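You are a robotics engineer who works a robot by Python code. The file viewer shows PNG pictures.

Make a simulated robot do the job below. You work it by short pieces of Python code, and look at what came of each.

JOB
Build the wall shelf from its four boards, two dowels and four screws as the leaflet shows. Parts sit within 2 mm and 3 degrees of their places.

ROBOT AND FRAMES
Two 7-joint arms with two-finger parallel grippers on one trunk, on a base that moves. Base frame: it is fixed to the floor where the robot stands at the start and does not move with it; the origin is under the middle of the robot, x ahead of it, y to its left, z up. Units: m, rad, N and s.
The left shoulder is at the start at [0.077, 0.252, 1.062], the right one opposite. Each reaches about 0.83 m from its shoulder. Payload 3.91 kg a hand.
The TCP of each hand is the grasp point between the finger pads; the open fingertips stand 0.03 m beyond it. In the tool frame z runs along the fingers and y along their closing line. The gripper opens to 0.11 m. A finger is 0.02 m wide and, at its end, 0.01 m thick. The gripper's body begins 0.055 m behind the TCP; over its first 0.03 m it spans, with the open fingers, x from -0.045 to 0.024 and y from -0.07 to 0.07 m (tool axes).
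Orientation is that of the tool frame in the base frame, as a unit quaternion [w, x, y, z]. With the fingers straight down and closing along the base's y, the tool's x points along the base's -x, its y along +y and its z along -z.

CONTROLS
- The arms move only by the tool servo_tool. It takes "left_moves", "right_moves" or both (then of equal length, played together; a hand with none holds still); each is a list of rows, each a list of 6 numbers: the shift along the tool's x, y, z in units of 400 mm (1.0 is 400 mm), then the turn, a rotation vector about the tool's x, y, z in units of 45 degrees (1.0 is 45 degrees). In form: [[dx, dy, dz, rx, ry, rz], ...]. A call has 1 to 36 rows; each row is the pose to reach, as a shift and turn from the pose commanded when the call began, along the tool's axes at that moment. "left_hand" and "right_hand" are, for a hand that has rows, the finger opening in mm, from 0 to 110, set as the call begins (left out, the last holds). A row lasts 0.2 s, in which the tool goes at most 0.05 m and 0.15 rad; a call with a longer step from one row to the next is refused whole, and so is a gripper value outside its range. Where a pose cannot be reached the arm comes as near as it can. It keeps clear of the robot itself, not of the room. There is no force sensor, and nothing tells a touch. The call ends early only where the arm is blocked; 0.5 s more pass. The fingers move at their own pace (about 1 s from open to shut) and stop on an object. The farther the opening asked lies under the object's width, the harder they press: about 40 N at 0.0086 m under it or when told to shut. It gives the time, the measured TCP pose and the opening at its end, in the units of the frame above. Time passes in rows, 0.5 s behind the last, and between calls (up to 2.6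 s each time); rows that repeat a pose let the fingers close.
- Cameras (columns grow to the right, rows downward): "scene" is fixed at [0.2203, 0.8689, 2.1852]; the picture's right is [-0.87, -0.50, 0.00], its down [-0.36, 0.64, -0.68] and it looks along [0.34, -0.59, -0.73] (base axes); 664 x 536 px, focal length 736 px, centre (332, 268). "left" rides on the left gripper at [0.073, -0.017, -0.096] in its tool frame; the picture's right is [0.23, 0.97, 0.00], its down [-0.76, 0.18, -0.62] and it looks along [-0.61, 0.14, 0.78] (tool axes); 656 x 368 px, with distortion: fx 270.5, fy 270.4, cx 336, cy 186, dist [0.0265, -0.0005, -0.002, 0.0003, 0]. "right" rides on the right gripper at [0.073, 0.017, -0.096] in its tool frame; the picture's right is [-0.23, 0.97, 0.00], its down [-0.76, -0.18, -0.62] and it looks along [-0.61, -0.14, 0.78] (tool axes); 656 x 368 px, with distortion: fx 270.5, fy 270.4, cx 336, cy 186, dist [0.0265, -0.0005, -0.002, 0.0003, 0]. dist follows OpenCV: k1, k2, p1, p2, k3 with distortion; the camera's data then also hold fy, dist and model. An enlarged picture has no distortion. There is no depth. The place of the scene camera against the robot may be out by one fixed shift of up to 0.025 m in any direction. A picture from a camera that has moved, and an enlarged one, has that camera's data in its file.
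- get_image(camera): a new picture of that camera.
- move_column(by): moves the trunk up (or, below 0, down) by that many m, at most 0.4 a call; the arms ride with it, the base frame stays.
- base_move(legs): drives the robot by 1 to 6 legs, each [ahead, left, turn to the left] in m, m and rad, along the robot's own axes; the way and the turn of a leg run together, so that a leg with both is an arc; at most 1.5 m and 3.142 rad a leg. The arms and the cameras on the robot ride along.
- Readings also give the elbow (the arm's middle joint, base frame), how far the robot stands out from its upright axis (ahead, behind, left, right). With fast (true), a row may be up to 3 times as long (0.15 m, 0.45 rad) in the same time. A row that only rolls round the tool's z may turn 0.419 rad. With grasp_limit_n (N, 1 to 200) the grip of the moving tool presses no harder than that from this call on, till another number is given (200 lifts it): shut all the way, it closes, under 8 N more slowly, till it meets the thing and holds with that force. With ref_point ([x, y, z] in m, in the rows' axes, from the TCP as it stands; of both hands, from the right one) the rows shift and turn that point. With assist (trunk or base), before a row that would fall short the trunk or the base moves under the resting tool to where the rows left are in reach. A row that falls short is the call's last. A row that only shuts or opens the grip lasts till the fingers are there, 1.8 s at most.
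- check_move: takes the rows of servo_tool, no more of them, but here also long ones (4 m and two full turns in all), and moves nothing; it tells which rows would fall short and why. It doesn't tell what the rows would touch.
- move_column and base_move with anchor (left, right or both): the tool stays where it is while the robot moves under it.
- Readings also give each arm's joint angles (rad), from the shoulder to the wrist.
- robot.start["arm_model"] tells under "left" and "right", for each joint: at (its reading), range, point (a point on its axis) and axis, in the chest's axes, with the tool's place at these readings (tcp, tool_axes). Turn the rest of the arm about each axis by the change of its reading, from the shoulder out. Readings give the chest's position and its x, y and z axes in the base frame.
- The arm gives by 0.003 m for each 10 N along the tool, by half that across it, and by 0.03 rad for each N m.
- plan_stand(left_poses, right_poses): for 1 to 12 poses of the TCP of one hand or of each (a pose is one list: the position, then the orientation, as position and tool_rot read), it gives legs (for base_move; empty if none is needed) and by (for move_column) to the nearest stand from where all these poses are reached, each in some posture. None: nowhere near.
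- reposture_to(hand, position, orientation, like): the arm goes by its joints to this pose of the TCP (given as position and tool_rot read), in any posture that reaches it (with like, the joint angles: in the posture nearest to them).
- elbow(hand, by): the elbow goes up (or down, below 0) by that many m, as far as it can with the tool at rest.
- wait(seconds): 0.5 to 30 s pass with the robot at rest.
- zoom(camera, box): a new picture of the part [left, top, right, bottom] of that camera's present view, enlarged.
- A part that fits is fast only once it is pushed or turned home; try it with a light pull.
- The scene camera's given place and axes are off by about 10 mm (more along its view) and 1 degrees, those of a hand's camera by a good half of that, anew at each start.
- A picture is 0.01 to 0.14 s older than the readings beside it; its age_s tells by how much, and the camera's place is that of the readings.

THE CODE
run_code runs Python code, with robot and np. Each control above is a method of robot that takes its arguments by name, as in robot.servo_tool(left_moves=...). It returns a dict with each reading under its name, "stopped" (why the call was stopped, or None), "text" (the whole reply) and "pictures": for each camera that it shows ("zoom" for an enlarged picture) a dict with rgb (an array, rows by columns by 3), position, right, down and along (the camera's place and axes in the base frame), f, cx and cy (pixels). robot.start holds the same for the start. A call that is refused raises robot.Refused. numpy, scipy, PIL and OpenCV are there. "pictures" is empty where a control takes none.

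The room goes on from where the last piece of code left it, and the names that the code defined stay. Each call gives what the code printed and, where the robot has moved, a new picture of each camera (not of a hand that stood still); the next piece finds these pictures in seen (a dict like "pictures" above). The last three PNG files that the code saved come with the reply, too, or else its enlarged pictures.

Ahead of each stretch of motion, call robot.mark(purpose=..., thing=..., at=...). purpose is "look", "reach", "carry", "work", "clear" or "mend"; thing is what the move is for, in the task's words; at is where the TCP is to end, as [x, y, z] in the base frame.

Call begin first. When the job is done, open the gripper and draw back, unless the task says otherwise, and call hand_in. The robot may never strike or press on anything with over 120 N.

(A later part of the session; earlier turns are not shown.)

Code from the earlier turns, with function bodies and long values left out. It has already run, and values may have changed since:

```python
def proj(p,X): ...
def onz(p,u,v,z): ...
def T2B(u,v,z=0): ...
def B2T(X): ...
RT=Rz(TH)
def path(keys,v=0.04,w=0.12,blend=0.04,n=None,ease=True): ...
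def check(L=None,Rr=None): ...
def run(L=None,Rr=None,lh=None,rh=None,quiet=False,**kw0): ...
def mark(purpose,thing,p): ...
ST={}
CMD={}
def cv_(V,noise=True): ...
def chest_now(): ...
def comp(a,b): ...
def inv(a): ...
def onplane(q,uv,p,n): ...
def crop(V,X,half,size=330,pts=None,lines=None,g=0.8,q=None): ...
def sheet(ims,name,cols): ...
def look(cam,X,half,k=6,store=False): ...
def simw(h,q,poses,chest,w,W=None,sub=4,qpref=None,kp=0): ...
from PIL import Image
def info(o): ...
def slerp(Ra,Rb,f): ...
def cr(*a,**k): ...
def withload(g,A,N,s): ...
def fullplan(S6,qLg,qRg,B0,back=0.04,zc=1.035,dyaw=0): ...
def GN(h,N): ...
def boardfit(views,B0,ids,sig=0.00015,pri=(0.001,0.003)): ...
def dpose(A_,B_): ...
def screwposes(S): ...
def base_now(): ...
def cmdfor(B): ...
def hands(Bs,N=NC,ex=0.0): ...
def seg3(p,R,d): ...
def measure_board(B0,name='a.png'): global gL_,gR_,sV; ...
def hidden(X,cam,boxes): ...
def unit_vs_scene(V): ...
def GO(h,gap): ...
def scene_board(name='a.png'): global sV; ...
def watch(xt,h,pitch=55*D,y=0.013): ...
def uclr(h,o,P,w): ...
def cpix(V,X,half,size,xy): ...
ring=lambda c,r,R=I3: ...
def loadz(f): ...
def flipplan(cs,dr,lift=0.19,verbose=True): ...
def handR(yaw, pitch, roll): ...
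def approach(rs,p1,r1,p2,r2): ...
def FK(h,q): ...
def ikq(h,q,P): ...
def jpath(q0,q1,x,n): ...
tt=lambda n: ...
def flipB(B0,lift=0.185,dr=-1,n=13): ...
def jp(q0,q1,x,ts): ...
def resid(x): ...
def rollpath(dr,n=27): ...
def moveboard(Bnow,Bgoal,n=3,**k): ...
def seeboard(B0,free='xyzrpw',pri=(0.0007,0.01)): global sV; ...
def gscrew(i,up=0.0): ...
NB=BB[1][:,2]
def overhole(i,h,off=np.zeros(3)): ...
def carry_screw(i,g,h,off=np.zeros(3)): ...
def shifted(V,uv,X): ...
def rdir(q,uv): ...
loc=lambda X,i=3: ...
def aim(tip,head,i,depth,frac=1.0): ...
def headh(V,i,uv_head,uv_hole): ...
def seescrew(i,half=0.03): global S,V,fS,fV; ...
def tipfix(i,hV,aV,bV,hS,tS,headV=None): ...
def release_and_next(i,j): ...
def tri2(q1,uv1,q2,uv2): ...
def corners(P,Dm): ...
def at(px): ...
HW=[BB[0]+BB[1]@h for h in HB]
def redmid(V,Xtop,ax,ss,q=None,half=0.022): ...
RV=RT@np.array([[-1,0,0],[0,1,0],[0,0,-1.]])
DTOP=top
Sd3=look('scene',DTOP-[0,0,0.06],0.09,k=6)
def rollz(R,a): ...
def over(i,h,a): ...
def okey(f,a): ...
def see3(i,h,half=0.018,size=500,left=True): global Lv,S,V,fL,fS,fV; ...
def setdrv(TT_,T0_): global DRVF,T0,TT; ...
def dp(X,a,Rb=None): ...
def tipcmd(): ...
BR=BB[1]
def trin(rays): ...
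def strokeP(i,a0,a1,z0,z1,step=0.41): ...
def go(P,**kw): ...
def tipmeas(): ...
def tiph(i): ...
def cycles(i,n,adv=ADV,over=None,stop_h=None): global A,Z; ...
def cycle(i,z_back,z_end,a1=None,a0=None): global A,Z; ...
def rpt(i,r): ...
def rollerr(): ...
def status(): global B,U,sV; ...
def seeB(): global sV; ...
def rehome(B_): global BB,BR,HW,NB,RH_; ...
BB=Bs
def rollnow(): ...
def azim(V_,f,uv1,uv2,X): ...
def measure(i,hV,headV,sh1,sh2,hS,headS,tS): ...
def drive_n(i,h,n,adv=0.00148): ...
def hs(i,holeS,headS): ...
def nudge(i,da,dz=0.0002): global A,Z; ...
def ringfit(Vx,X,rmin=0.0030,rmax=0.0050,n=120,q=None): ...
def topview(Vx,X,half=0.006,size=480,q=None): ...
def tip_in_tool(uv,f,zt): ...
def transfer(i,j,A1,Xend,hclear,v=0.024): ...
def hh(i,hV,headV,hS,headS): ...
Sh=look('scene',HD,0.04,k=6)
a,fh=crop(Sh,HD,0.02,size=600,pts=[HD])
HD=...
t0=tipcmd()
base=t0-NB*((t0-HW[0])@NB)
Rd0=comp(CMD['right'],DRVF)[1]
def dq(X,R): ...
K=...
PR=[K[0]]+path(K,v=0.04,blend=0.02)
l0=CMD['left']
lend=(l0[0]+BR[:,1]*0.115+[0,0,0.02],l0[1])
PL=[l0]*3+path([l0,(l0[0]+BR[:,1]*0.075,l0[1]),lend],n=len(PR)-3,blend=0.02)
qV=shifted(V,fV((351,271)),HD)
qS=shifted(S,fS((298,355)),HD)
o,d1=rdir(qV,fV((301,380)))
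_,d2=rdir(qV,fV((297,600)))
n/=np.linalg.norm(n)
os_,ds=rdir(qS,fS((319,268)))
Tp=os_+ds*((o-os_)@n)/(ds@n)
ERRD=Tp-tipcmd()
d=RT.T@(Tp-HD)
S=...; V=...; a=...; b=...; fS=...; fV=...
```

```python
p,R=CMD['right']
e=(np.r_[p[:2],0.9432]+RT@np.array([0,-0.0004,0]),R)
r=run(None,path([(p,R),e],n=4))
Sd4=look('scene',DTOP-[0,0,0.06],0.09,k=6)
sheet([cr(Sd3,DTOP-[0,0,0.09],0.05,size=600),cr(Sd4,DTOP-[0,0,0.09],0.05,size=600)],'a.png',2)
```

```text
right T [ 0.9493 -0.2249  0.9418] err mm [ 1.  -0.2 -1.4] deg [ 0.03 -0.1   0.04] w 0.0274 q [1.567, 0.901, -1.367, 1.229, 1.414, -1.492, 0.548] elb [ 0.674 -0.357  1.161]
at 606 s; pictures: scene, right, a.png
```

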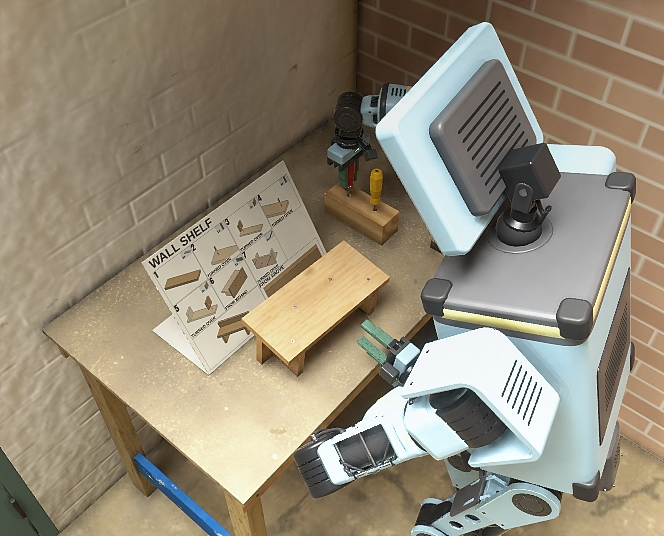

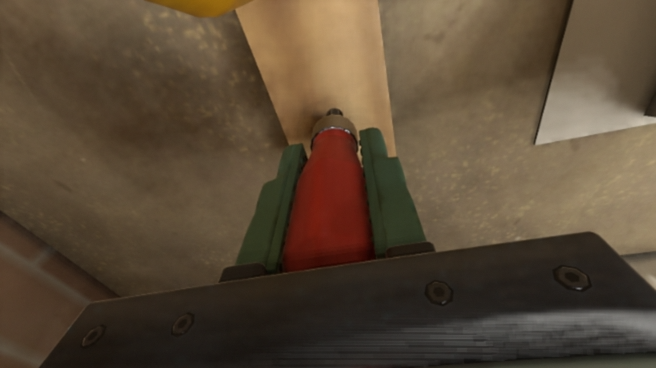

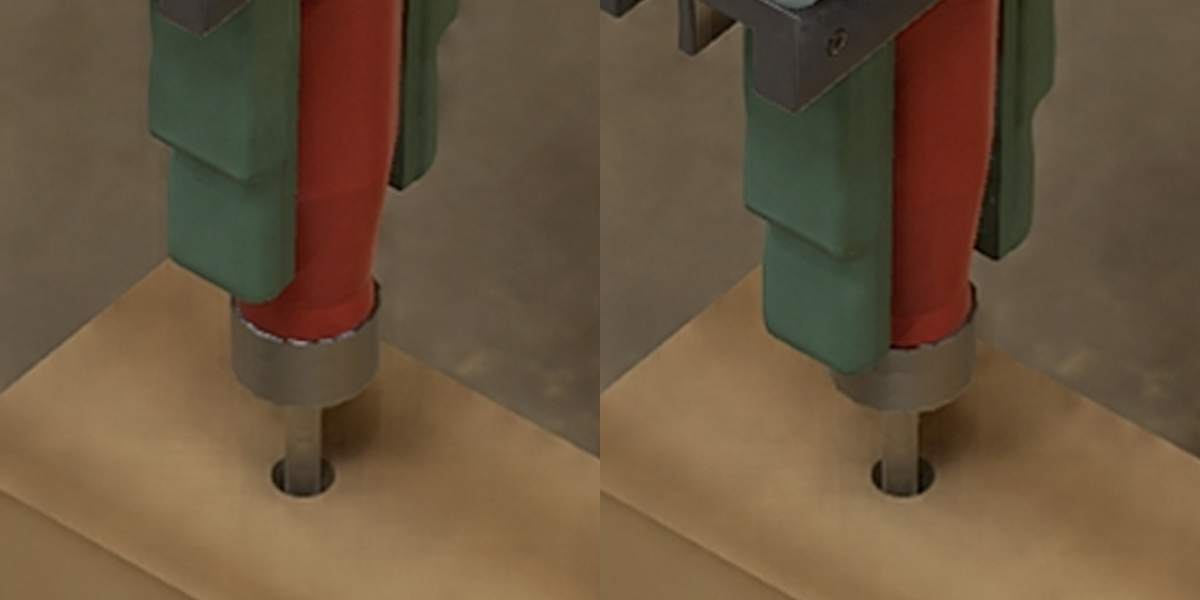

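```python
g=CMD['right']
end=(np.r_[g[0][:2],1.09]+RT@np.array([-0.05,0.0,0]),g[1])
P=[g,g]+path([g,(np.r_[g[0][:2],1.06],g[1]),end],v=0.04,blend=0.02)
print(check(None,P)[:100])
mark('clear','screwdriver',end[0])
r=run(None,P,rh=52)
B,BTn=status(); rehome(B)
ims=[]
for i in range(4):
    Sx=look('scene',HW[i],0.02,k=6); ims.append(cr(Sx,HW[i],0.008,size=300))
sheet(ims,'a.png',4)
Sa=look('scene',(BB[0]+DTOP)/2+RT@np.array([-0.03,0.05,-0.04]),0.33,k=3)
Image.fromarray(cr(Sa,(BB[0]+DTOP)/2+RT@np.array([-0.03,0.05,-0.04]),0.32,size=1000)).save('b.png')
Ll=look('left',BB[0]-NB*0.03,0.13,k=3)
Image.fromarray(cr(Ll,BB[0]+BR[:,0]*0.04-NB*0.03,0.11,size=900,g=0.6)).save('c.png')
```

```text
every row is in reach
right T [ 0.8981 -0.2254  1.089 ] err mm [-0.2 -0.7 -1. ] deg [ 0.04 -0.21  0.16] w 0.0524 q [1.758, 1.047, -1.267, 1.531, 1.515, -1.792, 0.703] elb [ 0.651 -0.399  1.216]
board vs place mm [ 1.09 -0.18  0.06] deg [ 0.    0.3  -2.75]
board vs place mm [ 1.09 -0.18  0.06] deg [ 0.    0.3  -2.75]
fit [0.7856 0.1131 0.8508] rv [ -3.25 -96.81  -2.88] n [189] med 0.138 moved [ 0.47 -0.46  0.68] sd [0.05 0.07 0.29]
unit moved mm [ 0.63 -0.65  0.01] deg [ 0.    0.29 -2.71] | board vs unit mm [0.44 0.49 0.06] deg [ 0.    0.   -0.04]
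at 608 s; pictures: scene, right, a.png, b.png, c.png
```

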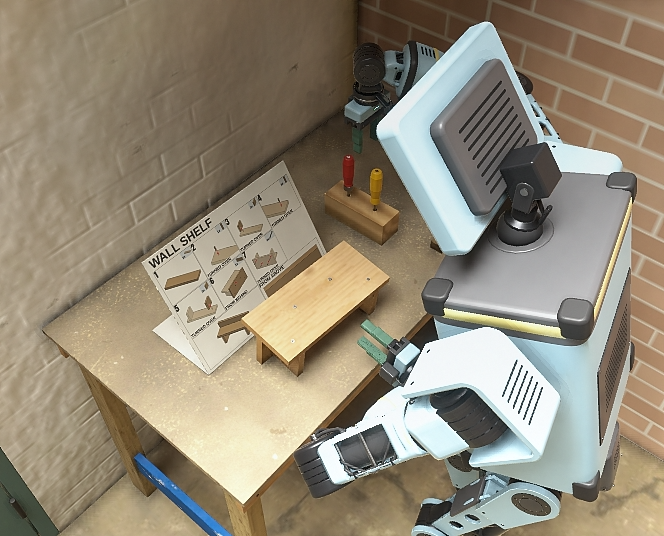

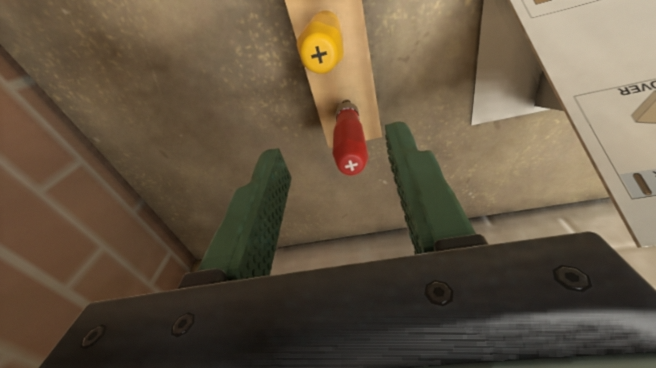

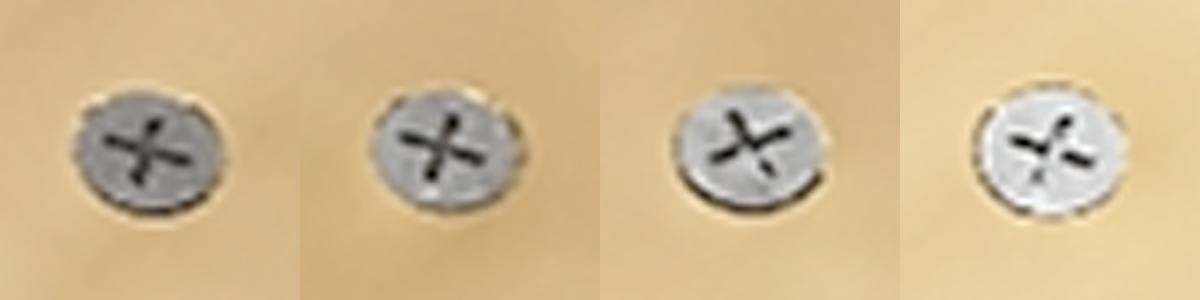

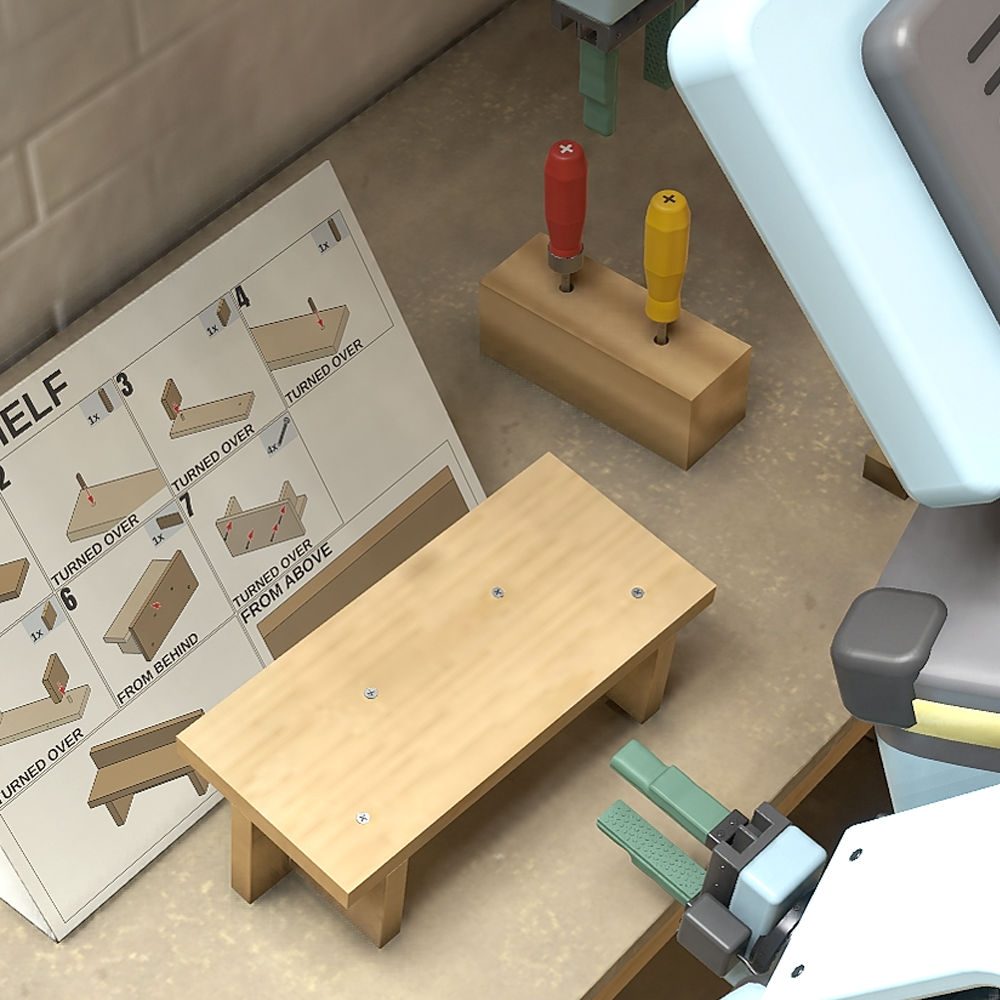

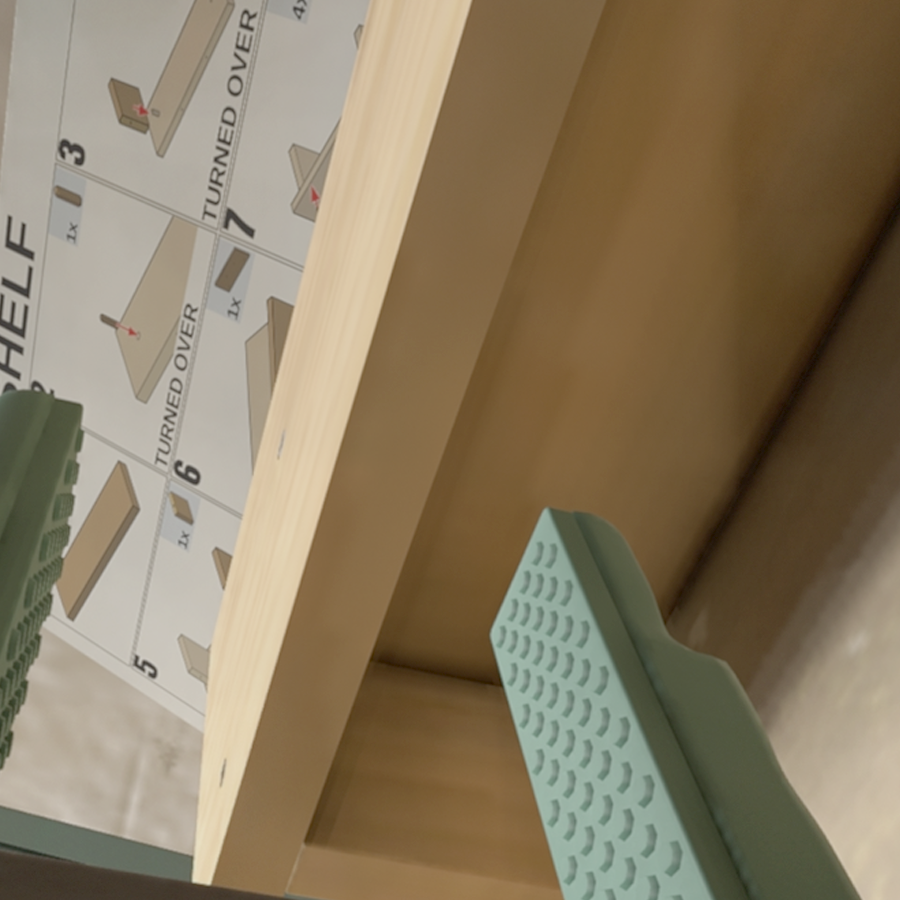

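```python
a=robot.start['pictures']['scene']['rgb']; b=robot.get_image(camera='scene')['pictures']['scene']['rgb']
Image.fromarray(np.hstack([a,b,((a.astype(int)+b)//2).astype(np.uint8)])).save('a.png')
print(ST['left_width'],ST['right_width'])
```

```text
0.056 0.0524
at 608 s; pictures: a.png
```

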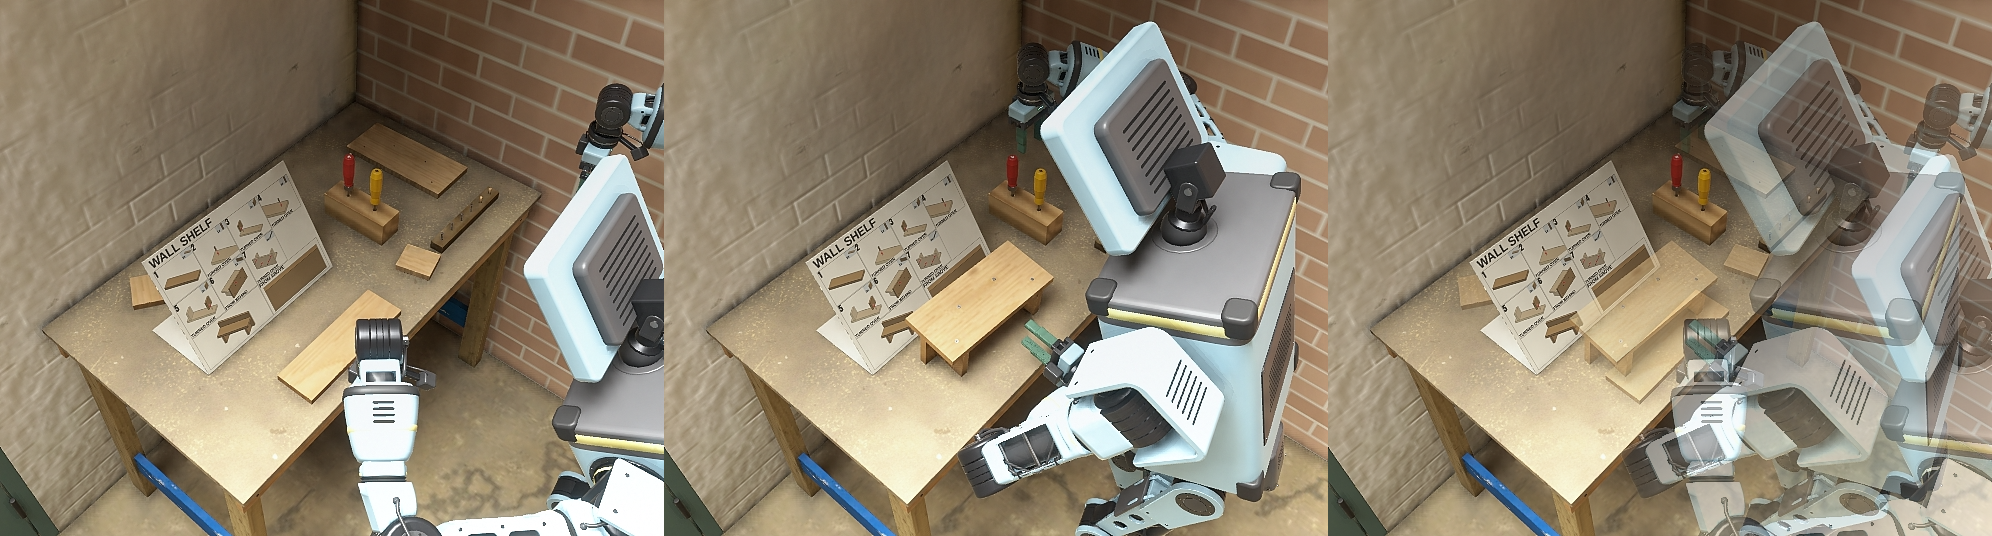

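Request:
hand_in()

```text
Handed in.
```

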